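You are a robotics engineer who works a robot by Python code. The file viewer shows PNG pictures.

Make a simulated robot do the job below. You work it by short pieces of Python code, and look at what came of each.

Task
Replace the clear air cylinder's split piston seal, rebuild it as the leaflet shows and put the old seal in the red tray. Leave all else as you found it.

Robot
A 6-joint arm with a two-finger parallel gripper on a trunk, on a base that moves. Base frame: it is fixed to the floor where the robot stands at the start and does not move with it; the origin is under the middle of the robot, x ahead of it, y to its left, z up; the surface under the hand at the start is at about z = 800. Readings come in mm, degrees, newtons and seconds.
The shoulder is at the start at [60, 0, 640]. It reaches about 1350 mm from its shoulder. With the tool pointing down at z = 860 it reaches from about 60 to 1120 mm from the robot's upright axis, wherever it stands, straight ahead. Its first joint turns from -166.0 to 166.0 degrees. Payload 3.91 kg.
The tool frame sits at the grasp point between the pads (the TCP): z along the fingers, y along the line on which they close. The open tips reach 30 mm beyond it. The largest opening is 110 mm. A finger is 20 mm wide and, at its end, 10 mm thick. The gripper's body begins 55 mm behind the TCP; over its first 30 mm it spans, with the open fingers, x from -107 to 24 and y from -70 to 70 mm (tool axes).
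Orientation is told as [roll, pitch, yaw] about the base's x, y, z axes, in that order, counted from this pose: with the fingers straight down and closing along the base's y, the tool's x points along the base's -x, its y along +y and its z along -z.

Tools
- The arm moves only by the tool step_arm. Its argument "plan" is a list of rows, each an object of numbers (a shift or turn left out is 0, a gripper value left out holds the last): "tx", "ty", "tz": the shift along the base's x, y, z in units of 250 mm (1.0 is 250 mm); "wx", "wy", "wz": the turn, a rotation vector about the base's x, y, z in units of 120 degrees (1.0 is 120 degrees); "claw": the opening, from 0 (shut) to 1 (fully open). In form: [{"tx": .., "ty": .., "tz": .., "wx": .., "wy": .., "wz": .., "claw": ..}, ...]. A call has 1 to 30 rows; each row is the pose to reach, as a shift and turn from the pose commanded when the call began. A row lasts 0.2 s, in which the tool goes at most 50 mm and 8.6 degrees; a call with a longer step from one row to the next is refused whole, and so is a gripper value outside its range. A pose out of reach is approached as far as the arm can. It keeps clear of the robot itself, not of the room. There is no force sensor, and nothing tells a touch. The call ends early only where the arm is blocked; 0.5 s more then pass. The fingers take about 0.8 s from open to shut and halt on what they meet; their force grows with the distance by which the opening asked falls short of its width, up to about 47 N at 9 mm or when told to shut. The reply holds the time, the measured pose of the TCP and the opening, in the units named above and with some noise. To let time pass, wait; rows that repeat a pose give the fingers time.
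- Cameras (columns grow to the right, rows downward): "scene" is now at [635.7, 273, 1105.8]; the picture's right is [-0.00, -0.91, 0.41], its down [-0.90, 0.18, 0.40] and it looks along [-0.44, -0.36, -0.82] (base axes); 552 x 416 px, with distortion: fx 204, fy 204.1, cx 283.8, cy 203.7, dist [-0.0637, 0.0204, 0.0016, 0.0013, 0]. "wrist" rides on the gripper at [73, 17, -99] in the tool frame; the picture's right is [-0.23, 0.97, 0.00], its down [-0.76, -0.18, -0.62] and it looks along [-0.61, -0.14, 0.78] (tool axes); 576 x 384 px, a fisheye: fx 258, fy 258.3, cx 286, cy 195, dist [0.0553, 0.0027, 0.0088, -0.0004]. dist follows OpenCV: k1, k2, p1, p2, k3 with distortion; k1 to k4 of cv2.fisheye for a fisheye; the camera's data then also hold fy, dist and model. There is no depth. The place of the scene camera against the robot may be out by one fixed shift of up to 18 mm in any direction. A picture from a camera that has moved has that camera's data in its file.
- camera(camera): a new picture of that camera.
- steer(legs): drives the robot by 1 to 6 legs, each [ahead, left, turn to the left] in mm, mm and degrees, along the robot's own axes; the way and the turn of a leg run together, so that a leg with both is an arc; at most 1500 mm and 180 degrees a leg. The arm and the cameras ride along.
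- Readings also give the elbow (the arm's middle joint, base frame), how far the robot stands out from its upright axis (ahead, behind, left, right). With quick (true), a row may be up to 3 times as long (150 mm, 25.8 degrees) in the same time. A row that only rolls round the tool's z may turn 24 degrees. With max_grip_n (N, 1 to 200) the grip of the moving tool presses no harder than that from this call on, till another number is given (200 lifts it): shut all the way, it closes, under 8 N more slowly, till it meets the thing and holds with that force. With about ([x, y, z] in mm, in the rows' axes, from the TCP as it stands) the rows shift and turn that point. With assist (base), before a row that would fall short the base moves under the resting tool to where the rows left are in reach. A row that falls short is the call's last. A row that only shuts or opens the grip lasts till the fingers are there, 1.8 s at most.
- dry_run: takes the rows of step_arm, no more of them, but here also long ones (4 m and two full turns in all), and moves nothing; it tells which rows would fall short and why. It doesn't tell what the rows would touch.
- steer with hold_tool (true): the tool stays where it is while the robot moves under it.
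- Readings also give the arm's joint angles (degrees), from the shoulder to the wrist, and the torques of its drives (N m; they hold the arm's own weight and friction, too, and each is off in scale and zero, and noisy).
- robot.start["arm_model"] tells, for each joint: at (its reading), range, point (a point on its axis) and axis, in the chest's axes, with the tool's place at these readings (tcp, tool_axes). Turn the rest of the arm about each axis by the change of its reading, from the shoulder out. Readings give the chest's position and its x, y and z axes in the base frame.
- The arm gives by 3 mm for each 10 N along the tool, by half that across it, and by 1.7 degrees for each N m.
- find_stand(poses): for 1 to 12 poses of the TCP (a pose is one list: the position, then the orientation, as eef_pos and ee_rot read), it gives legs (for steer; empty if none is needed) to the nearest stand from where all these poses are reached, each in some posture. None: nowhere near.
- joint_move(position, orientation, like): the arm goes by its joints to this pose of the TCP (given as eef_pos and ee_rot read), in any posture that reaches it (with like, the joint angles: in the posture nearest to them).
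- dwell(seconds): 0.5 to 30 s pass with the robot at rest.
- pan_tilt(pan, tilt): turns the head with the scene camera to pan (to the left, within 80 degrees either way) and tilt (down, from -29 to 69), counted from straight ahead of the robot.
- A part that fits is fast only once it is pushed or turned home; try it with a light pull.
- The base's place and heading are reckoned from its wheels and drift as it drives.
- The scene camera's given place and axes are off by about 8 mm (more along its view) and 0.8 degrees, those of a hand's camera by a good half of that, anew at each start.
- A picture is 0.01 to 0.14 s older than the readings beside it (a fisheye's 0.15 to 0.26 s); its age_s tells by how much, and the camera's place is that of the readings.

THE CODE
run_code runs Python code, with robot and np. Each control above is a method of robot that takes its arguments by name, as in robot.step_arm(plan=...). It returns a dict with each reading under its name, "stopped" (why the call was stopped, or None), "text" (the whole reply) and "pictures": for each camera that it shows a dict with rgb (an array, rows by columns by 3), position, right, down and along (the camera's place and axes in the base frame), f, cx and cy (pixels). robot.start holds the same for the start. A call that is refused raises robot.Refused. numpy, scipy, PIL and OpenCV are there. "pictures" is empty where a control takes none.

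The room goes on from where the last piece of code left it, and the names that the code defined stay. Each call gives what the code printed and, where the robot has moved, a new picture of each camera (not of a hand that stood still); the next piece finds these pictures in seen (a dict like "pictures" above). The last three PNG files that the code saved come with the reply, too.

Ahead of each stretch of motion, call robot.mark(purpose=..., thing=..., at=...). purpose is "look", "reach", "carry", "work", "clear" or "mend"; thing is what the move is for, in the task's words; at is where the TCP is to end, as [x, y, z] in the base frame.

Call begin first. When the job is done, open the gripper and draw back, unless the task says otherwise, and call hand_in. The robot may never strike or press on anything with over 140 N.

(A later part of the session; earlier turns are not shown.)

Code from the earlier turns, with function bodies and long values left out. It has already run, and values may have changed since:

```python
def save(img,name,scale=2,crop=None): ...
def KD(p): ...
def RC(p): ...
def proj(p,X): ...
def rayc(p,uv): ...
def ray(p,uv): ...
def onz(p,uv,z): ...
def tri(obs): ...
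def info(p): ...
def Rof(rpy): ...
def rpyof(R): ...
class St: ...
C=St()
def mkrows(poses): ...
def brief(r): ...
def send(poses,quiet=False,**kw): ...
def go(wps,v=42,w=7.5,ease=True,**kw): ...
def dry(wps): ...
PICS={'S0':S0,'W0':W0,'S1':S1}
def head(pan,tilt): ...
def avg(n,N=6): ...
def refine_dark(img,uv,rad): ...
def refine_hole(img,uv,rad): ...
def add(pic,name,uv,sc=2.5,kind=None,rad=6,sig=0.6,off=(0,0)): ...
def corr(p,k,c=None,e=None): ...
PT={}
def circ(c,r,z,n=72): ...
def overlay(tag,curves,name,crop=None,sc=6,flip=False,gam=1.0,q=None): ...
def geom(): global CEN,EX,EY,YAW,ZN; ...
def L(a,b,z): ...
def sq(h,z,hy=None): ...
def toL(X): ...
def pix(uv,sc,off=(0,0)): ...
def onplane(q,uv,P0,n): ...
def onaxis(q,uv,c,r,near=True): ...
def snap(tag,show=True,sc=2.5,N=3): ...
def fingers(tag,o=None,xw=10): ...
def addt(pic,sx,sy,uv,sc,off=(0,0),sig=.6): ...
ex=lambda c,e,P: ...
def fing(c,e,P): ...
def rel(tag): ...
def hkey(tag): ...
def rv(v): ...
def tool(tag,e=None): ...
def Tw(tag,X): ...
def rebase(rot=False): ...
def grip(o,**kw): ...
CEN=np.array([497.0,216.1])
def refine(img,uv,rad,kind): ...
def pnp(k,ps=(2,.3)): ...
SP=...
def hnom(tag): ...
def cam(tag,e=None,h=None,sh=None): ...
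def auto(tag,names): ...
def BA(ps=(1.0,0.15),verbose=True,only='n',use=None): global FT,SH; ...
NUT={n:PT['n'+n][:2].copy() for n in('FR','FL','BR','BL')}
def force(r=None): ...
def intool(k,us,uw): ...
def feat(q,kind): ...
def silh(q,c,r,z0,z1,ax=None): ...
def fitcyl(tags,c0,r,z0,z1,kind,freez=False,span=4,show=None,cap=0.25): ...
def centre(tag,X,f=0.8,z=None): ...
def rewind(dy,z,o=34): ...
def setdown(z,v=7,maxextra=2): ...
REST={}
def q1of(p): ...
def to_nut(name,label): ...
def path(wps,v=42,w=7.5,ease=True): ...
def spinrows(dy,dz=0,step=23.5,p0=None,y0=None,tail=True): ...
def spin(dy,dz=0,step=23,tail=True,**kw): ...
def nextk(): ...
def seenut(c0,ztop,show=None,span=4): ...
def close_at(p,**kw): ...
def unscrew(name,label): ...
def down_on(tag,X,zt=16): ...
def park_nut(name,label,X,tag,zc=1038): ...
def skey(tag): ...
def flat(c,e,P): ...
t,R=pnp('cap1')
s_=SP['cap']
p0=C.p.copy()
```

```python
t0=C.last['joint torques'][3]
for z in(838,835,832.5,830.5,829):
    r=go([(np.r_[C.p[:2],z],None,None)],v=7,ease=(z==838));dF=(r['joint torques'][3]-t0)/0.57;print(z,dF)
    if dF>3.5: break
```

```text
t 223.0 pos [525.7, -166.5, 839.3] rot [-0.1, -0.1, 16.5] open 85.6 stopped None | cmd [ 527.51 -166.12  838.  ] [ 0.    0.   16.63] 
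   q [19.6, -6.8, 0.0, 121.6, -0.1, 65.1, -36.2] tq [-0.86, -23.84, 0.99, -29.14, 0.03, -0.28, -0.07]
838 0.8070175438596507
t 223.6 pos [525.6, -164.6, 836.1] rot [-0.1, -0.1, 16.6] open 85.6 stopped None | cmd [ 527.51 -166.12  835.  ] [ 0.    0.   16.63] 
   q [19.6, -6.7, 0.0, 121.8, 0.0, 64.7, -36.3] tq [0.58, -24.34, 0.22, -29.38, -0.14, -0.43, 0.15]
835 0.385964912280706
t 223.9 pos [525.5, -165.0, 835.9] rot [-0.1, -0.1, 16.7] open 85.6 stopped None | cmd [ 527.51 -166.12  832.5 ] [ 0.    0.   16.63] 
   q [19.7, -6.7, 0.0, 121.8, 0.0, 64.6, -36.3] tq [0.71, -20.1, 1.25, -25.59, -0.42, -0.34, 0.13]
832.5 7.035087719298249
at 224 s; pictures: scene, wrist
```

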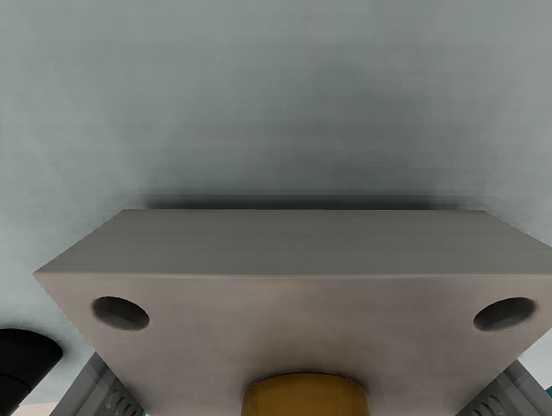

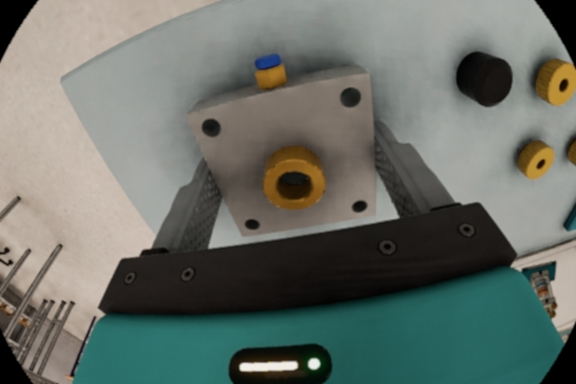

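```python
robot.mark(purpose="clear",thing="top end cap",at=[*s_,880])
send([(C.p+[0,0,1.2],C.R,None),(C.p+[0,0,1.2],C.R,100/110)],quiet=True)
REST['cap']=(C.p.copy(),C.yaw,np.array(C.last['eef_pos']))
snap('cap6',show=False)
robot.mark(purpose="reach",thing="clear tube",at=[*CEN,941])
p0=C.p.copy()
go([((*p0[:2],885),None,None),((*(0.45*p0[:2]+0.55*CEN),1020),None,80),((*CEN,1035),None,70),((*CEN,1000),None,None)])
snap('tube0')
```

```text
t 228.7 pos [495.0, 217.6, 1003.1] rot [0.3, -0.1, 16.7] open 70.3 stopped None | cmd [ 497.13  216.37 1000.  ] [ 0.    0.   16.63] 
   q [-26.6, -10.7, 0.0, 107.9, 0.2, 82.6, 9.8] tq [-0.03, -17.92, 0.13, -27.78, -0.11, -0.2, 0.06]
at 229 s; pictures: scene, wrist, S.png, W.png
```

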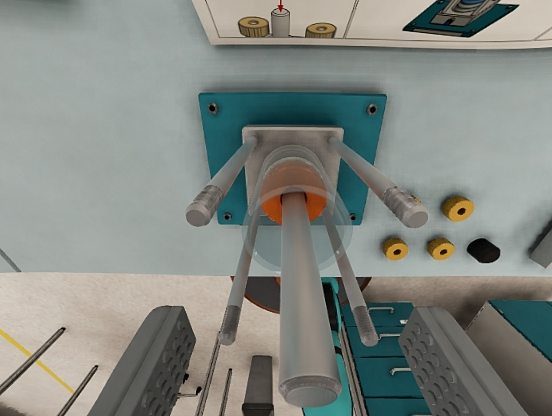

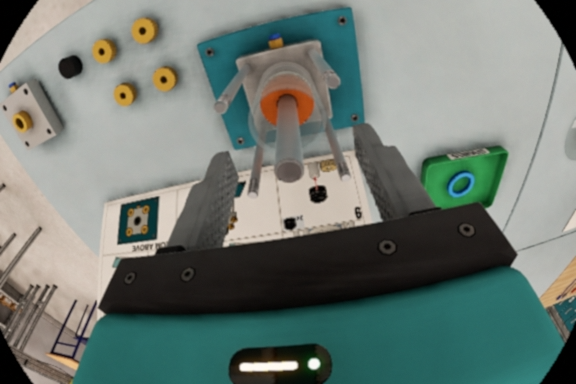

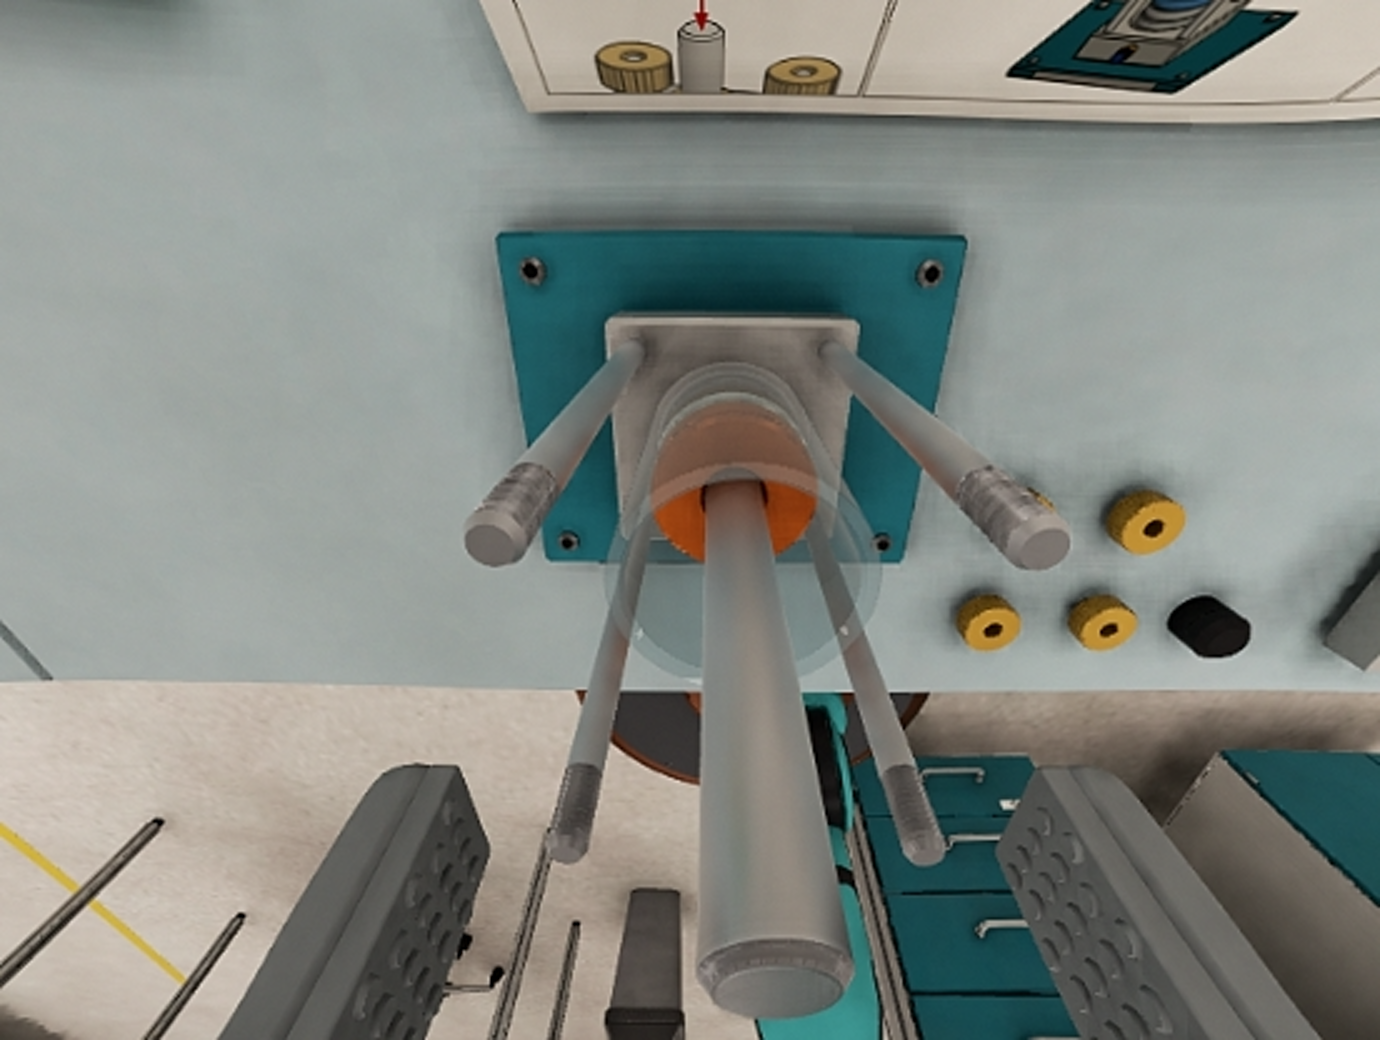

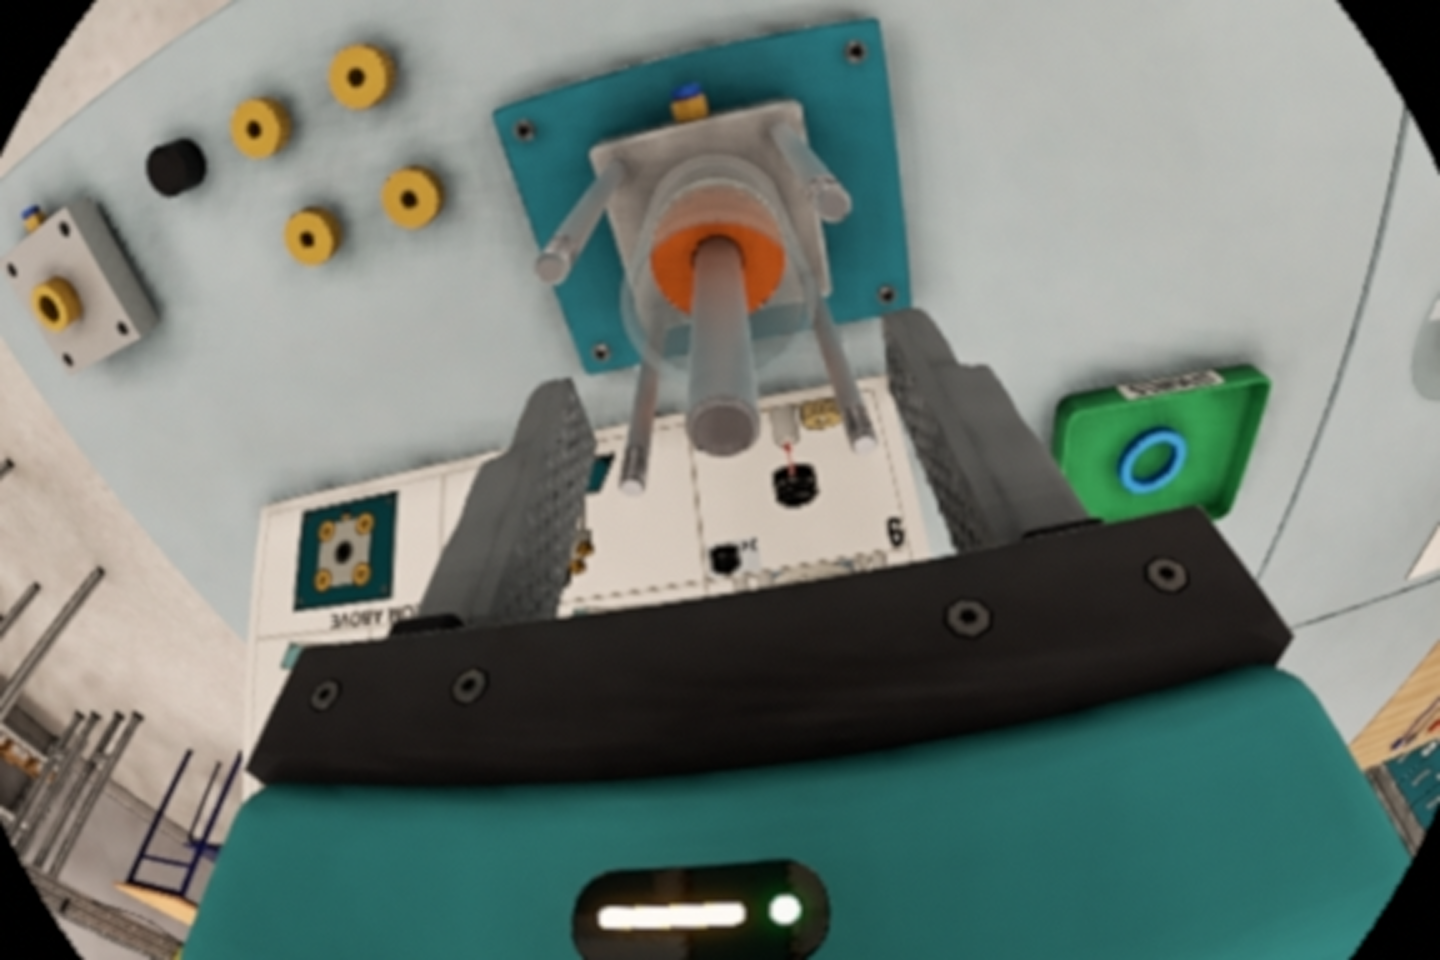

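```python
auto('Stube0',['sBL','sBR','sFL']);auto('Wtube0',['sFL','sFR','sBL','sBR'])
for nm,us,uw in[('tBL',(491,544),(863,444)),('tBR',(1042,548),(632,487)),('tFL',(566,852),(835,205)),('tFR',(927,855),(550,267))]:
    add('Stube0',nm,us,sig=.6);add('Wtube0',nm,uw,sig=.8)
t,R=pnp('tube0')
X,res=tri([(cam('Stube0'),pix((777,989),2.5)),(cam('Wtube0'),pix((722,427),2.5))]);print('rod top',toL(X),res)
cur=[circ(CEN,26,924.6),circ(CEN,23,924.6),circ(CEN,26,832),circ(CEN,22,880),circ(CEN,9,880),sq(43,832)]
overlay('Stube0',cur,'a.png',(220,110,380,290),8)
overlay('Wtube0',cur,'b.png',(215,30,355,170),9)
```

```text
tube0 seen [ 495.44  217.8  1002.66] [ 0.31 -0.19 16.72] read [ 495.   217.6 1003.1] [ 0.3 -0.1 16.7] cmd [ 497.13  216.37 1000.  ] | SsBL:0.6 SsBR:0.8 SsFL:0.6 WsFL:0.6 WsFR:0.5 WsBL:0.4 WsBR:0.7 StBL:0.2 WtBL:1.5 StBR:0.5 WtBR:0.5 StFL:0.7 WtFL:0.2 StFR:0.8 WtFR:1.5
rod top [ -0.56  -0.28 990.55] [array([1.1, 0.2]), array([ 0.5, -0.2])]
at 229 s; pictures: a.png, b.png
```

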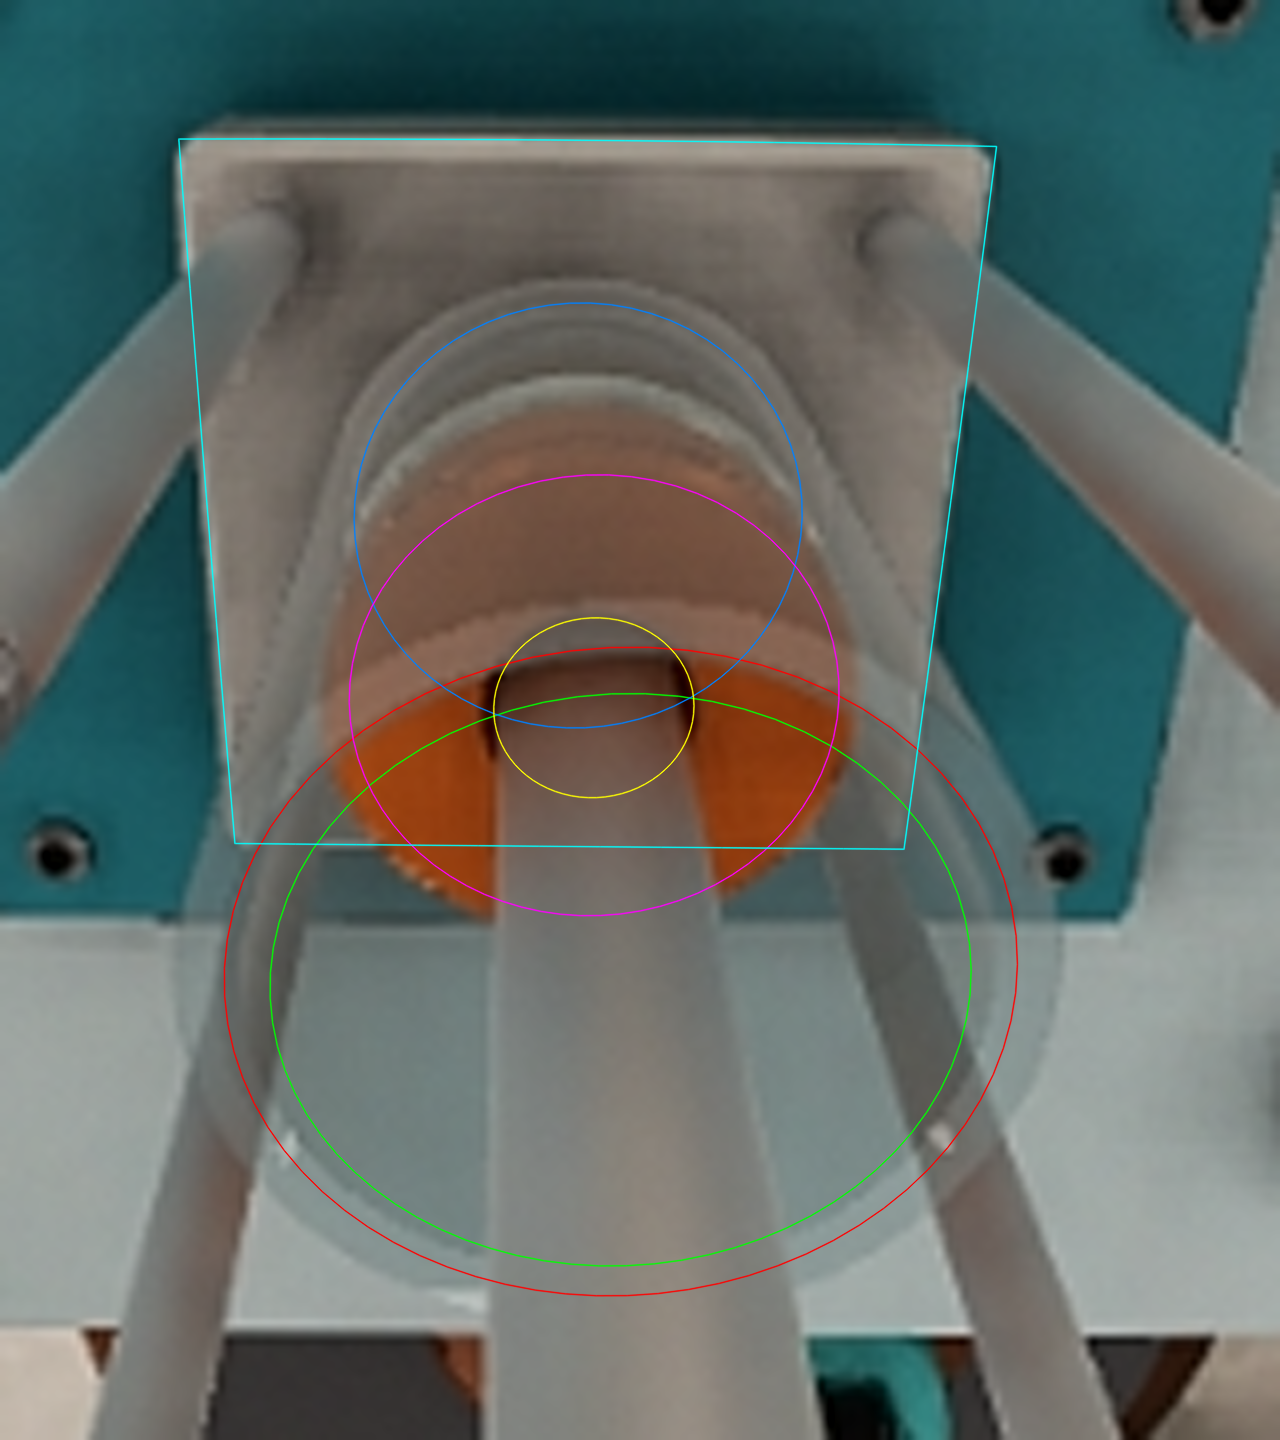

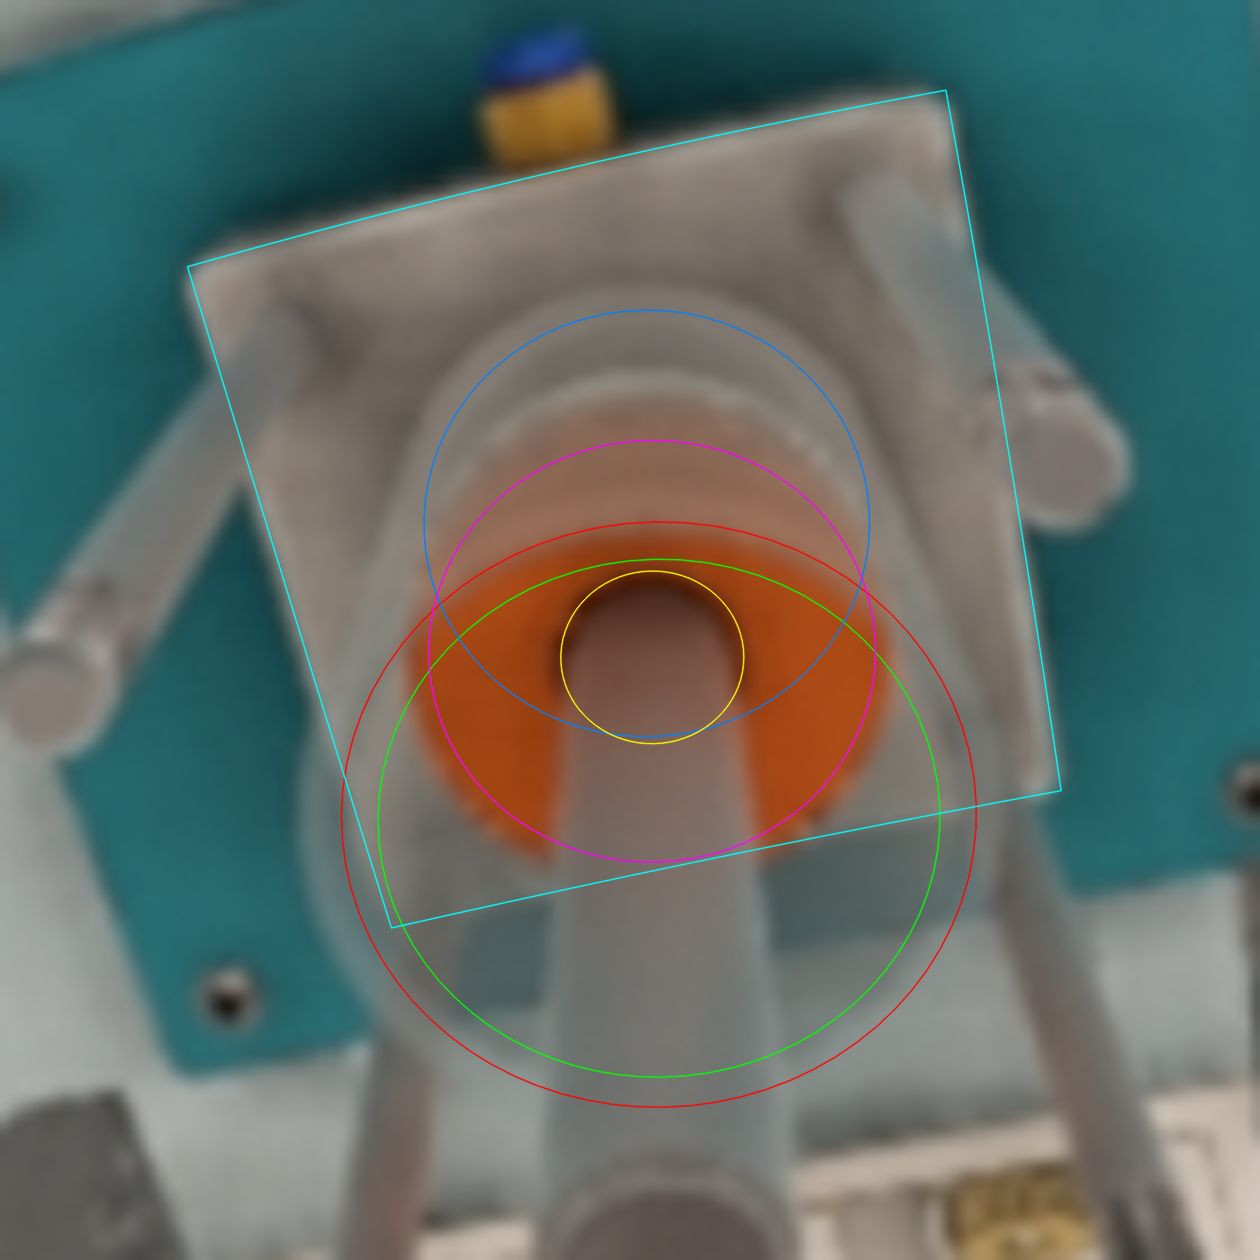

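```python
C.p=t.copy()
go([((*CEN,970),(-0.2,0,YAW),None),((*CEN,941.5),None,None)],v=18)
snap('tube1',show=False)
auto('Stube1',['sBL','sBR']);auto('Wtube1',['sFL','sFR']);t,R=pnp('tube1')
cur=[circ(CEN,29,924.6),circ(CEN,25,924.6),circ(CEN,29,832),circ(CEN,24,880)]+[PT['t'+n_][None] for n_ in NUT]
overlay('Stube1',cur,'a.png',sc=2.5)
overlay('Wtube1',cur,'b.png',(150,0,450,260),5)
```

```text
t 230.2 pos [496.9, 215.8, 940.2] rot [-0.2, -0.1, 16.7] open 70.3 stopped None | cmd [497.13 216.37 941.5 ] [-0.2   0.   16.63] 
   q [-26.4, -10.1, 0.0, 113.8, -0.3, 76.2, 9.7] tq [-0.79, -18.42, 0.52, -27.15, -0.17, -0.22, 0.17]
tube1 seen [496.8  214.44 941.06] [-0.24 -0.   16.69] read [496.9 215.8 940.2] [-0.2 -0.1 16.7] cmd [497.13 216.37 941.5 ] | SsBL:0.2 SsBR:0.5 WsFL:0.5 WsFR:0.7
at 230 s; pictures: scene, wrist, a.png, b.png
```

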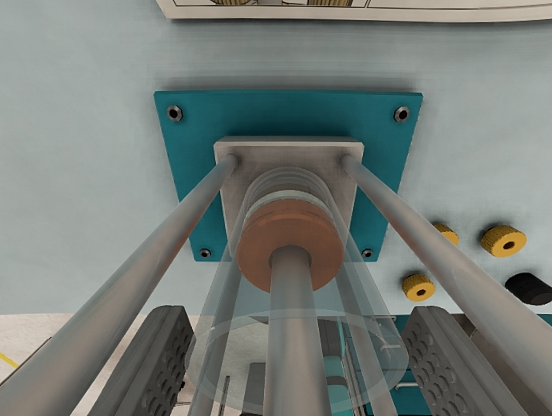

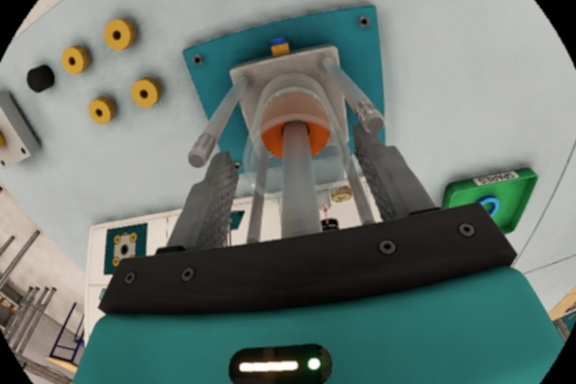

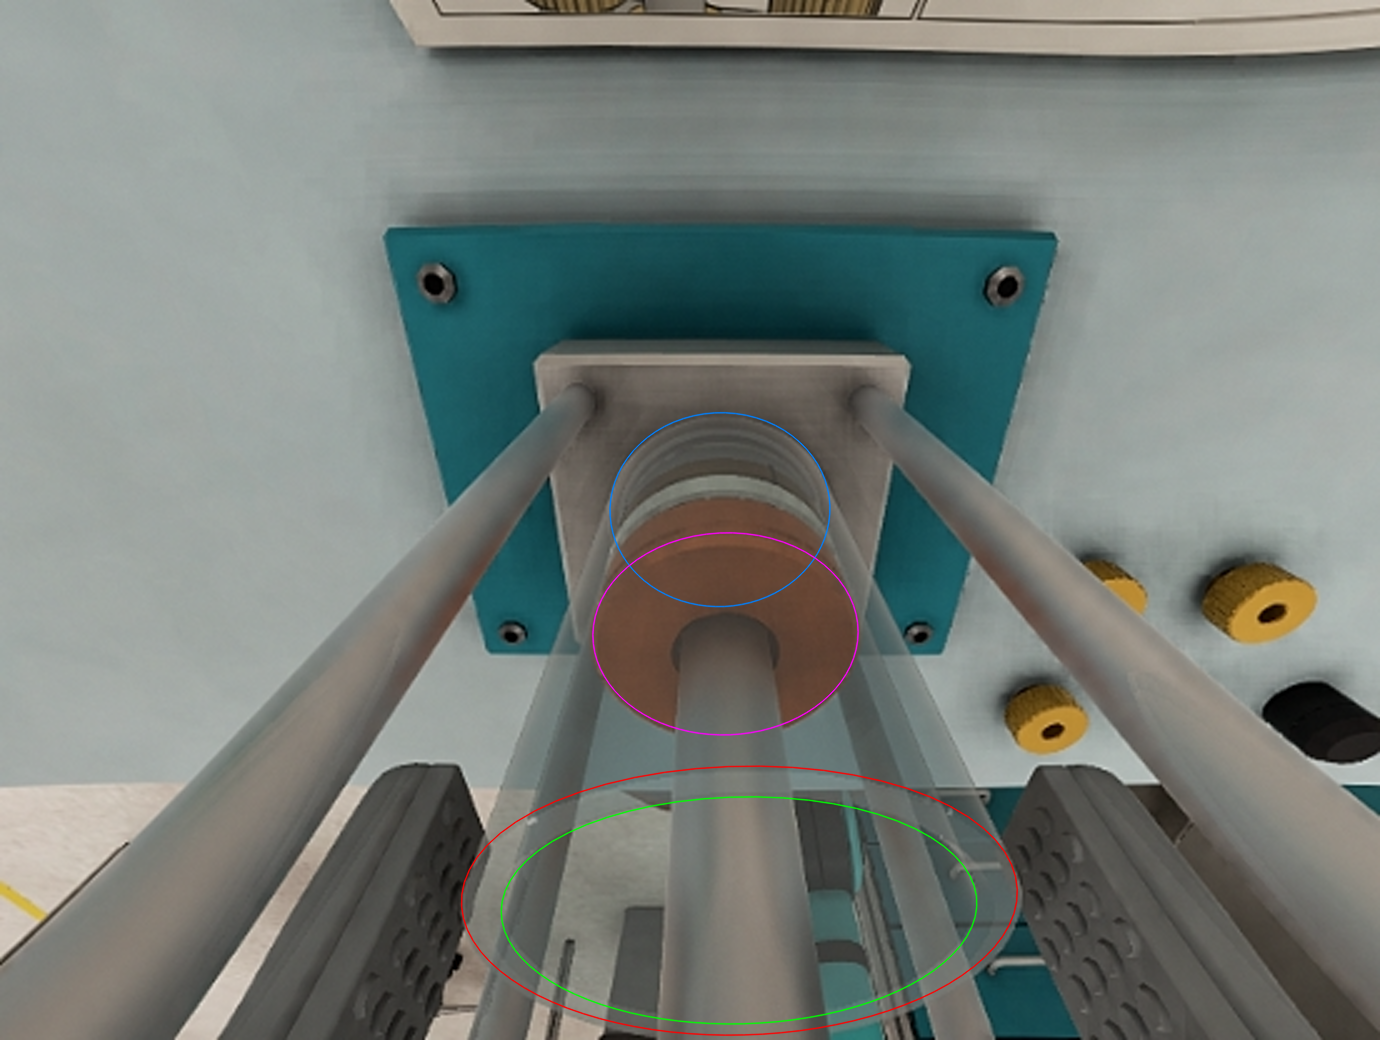

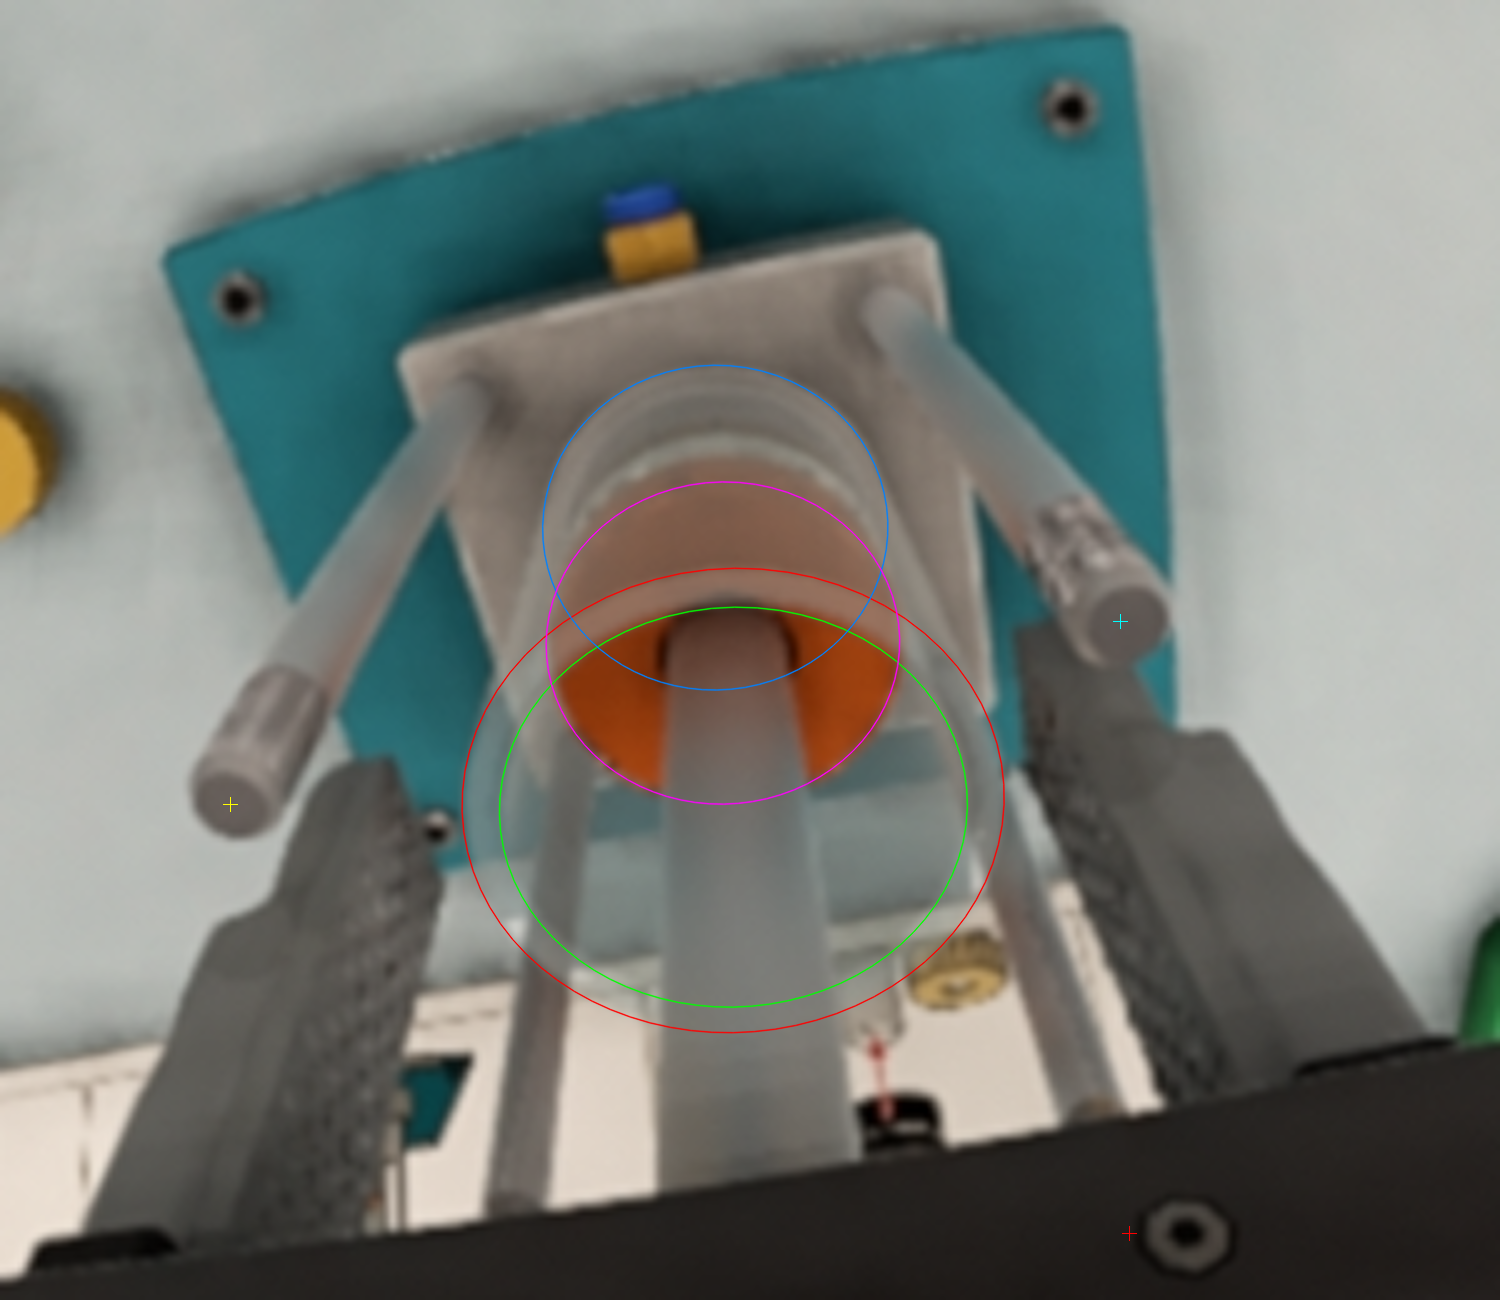

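```python
close_at(C.p+np.r_[(CEN-t[:2])*.8,0]);print(force())
snap('tube2',show=False);auto('Stube2',['sBL','sBR']);auto('Wtube2',['sFL','sFR']);pnp('tube2')
robot.mark(purpose="carry",thing="clear tube",at=[*SP['tube'],909])
go([(C.p+[0,0,25],None,None)],v=7);print(force())
snap('tube3',show=False);auto('Stube3',['sBL','sBR']);auto('Wtube3',['sFL','sFR']);pnp('tube3')
cur=[circ(CEN,29,949.6),circ(CEN,29,857),circ(CEN,24,880)]
overlay('Stube3',cur,'a.png',(170,100,430,416),4)
overlay('Wtube3',cur,'b.png',(150,0,450,260),5)
```

```text
t 231.2 pos [497.4, 216.7, 942.3] rot [-0.4, 0.0, 16.7] open 56.9 stopped None | cmd [497.4  217.91 941.5 ] [-0.2   0.   16.63] 
   q [-26.5, -10.0, 0.0, 113.6, -0.5, 76.3, 9.9] tq [0.52, -19.52, 0.66, -27.2, 0.1, -0.31, -0.01]
[-0.35 -0.96  0.39]
tube2 seen [496.96 215.81 940.95] [-0.48 -0.03 16.65] read [497.4 216.7 942.3] [-0.4  0.  16.7] cmd [497.4  217.91 941.5 ] | SsBL:0.1 SsBR:0.1 WsFL:0.2 WsFR:0.1
t 232.9 pos [498.1, 217.0, 964.2] rot [-0.4, 0.0, 16.7] open 56.9 stopped None | cmd [497.4  217.91 966.5 ] [-0.2   0.   16.63] 
   q [-26.6, -10.2, 0.0, 111.4, -0.4, 78.8, 9.9] tq [-0.35, -17.35, 0.69, -28.92, -0.07, -0.07, -0.04]
[ 0.29  0.25 -3.32]
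tube3 seen [497.08 216.85 964.4 ] [-0.44  0.   16.65] read [498.1 217.  964.2] [-0.4  0.  16.7] cmd [497.4  217.91 966.5 ] | SsBL:0.1 SsBR:0.1 WsFL:0.1 WsFR:0.3
at 233 s; pictures: scene, wrist, a.png, b.png
```

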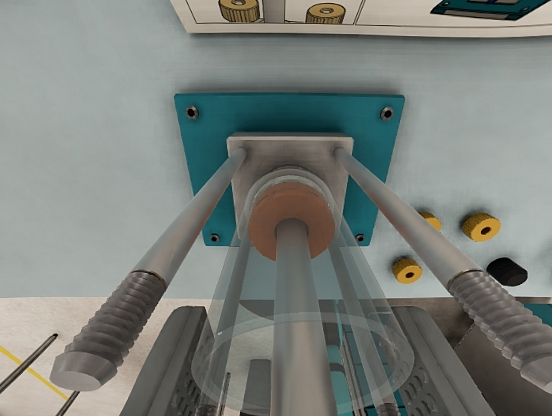

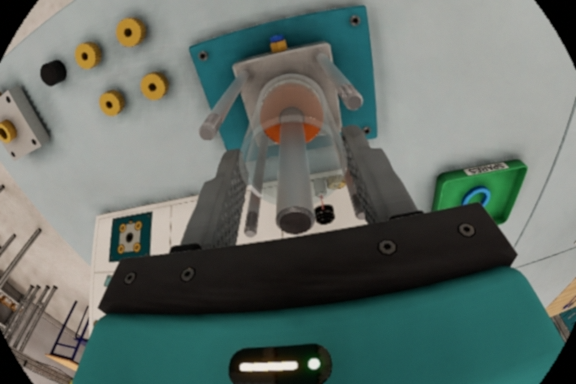

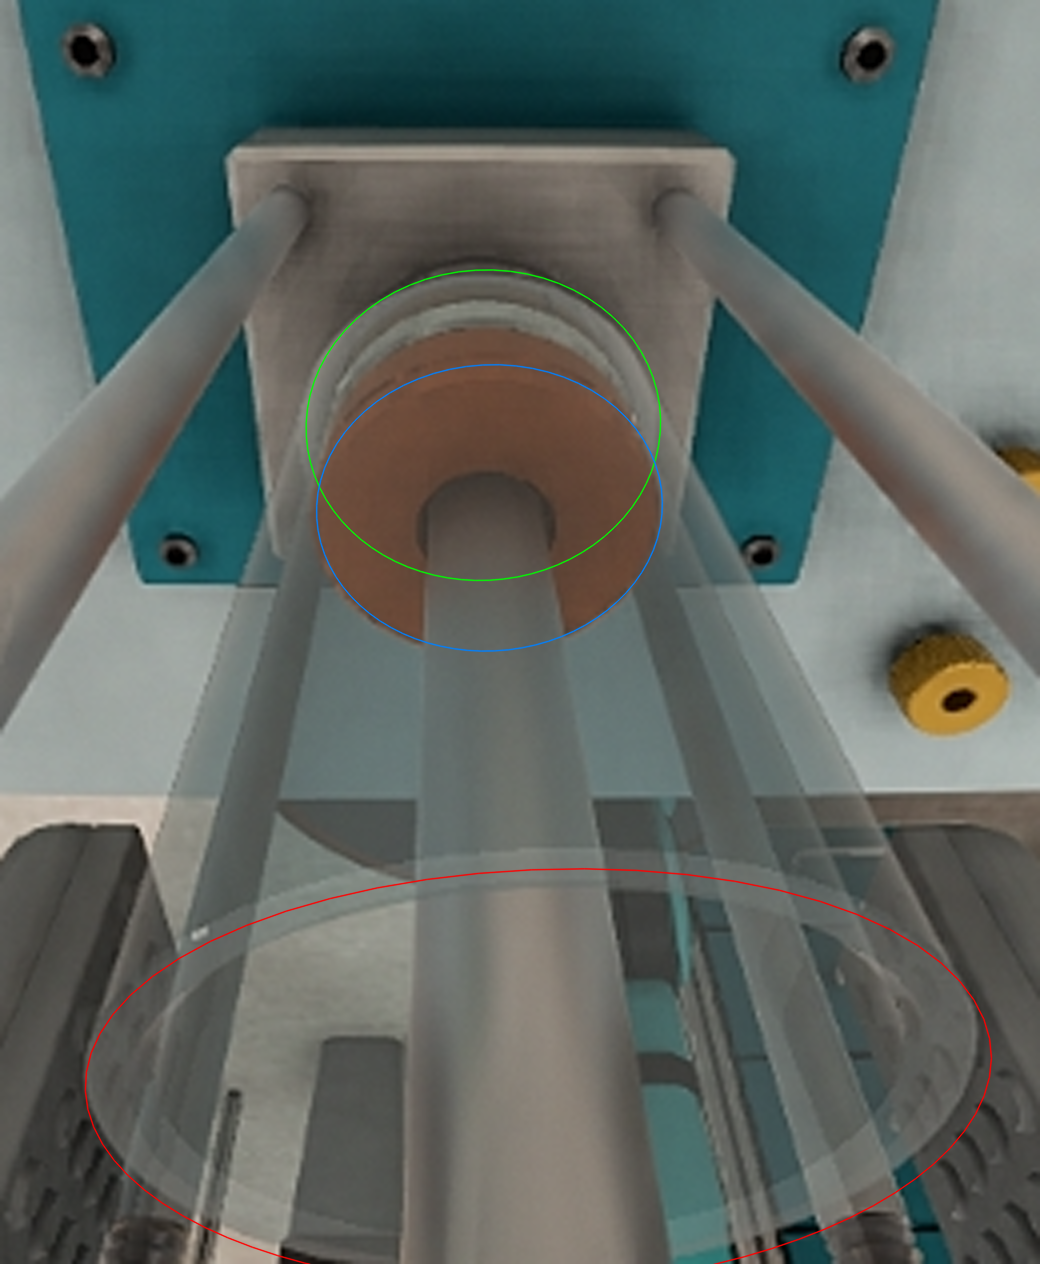

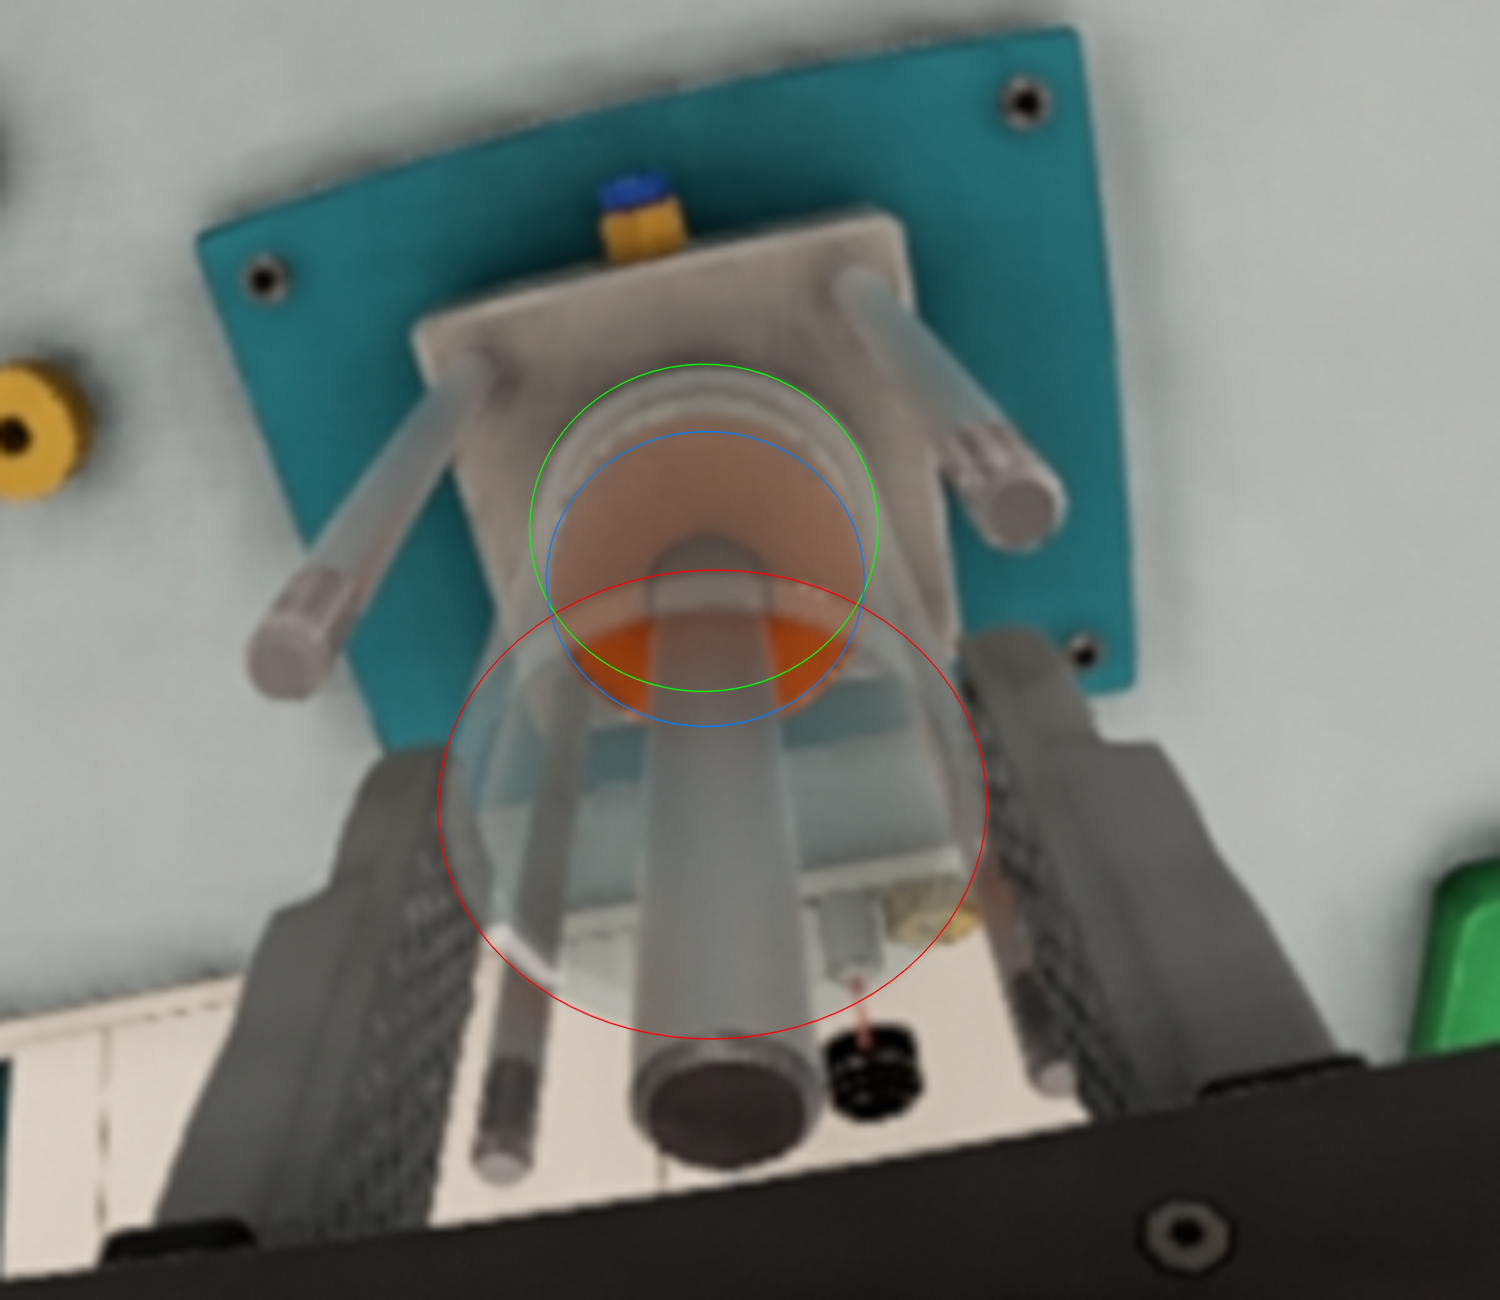

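```python
go([(C.p+[0,-0.5,30],None,None)],v=10,ease=False,quiet=True);print(force())
go([(np.r_[C.p[:2],1115],None,None)],v=30)
snap('tube4',show=False)
s_=L(-35,-275,0)[:2];SP['tube']=s_;p0=C.p.copy()
go([(np.r_[0.75*p0[:2]+0.25*s_,1120],None,None),((*(0.1*p0[:2]+0.9*s_),1020),None,None),((*s_,950),None,None),((*s_,915),None,None)])
t0=C.last['joint torques'][3]
for z in(910.5,909,907.5,906):
    r=go([(np.r_[C.p[:2],z],None,None)],v=7,ease=False);dF=(r['joint torques'][3]-t0)/0.57;print(z,dF)
    if dF>2.8: break
snap('tube5')
save(PICS['Stube4']['rgb'],'a.png',2.5)
```

```text
[ 0.39  0.35 -3.86]
t 235.9 pos [498.9, 215.6, 1113.4] rot [-0.4, 0.0, 16.7] open 56.9 stopped None | cmd [ 497.4   217.41 1115.  ] [-0.2   0.   16.63] 
   q [-26.5, -9.9, 0.0, 95.5, -0.4, 94.4, 9.8] tq [-0.25, -18.27, 0.32, -27.75, 0.06, -0.2, 0.03]
t 238.6 pos [543.1, -59.2, 915.3] rot [-0.3, -0.1, 16.8] open 56.9 stopped None | cmd [542.28 -57.15 915.  ] [-0.2   0.   16.63] 
   q [6.9, -9.7, 0.0, 116.2, -0.3, 73.3, -23.5] tq [0.6, -18.18, 1.37, -27.86, 0.02, -0.22, -0.08]
t 239.1 pos [542.9, -58.4, 910.8] rot [-0.3, -0.1, 16.8] open 56.9 stopped None | cmd [542.28 -57.15 910.5 ] [-0.2   0.   16.63] 
   q [6.8, -9.6, 0.0, 116.6, -0.3, 72.9, -23.5] tq [0.16, -19.52, 1.3, -27.66, 0.16, -0.32, 0.02]
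910.5 0.3508771929824549
t 239.6 pos [542.3, -60.6, 908.7] rot [-0.3, -0.1, 16.8] open 56.9 stopped None | cmd [542.28 -57.15 909.  ] [-0.2   0.   16.63] 
   q [6.9, -9.6, 0.0, 116.7, -0.3, 72.7, -23.5] tq [-0.34, -17.91, 1.27, -26.97, 0.01, -0.28, 0.1]
909 1.561403508771931
t 240.3 pos [543.3, -57.5, 904.9] rot [-0.3, -0.2, 16.8] open 56.9 stopped None | cmd [542.28 -57.15 907.5 ] [-0.2   0.   16.63] 
   q [6.7, -9.6, 0.0, 116.9, -0.3, 72.4, -23.4] tq [-0.84, -19.79, 1.09, -27.4, -0.08, -0.35, 0.11]
907.5 0.8070175438596507
t 240.8 pos [542.6, -58.3, 904.9] rot [-0.3, -0.2, 16.8] open 56.9 stopped None | cmd [542.28 -57.15 906.  ] [-0.2   0.   16.63] 
   q [6.8, -9.5, 0.0, 117.0, -0.3, 72.3, -23.4] tq [0.5, -18.54, 0.34, -27.65, -0.07, -0.26, -0.08]
906 0.3684210526315805
at 241 s; pictures: scene, wrist, S.png, W.png, a.png
```

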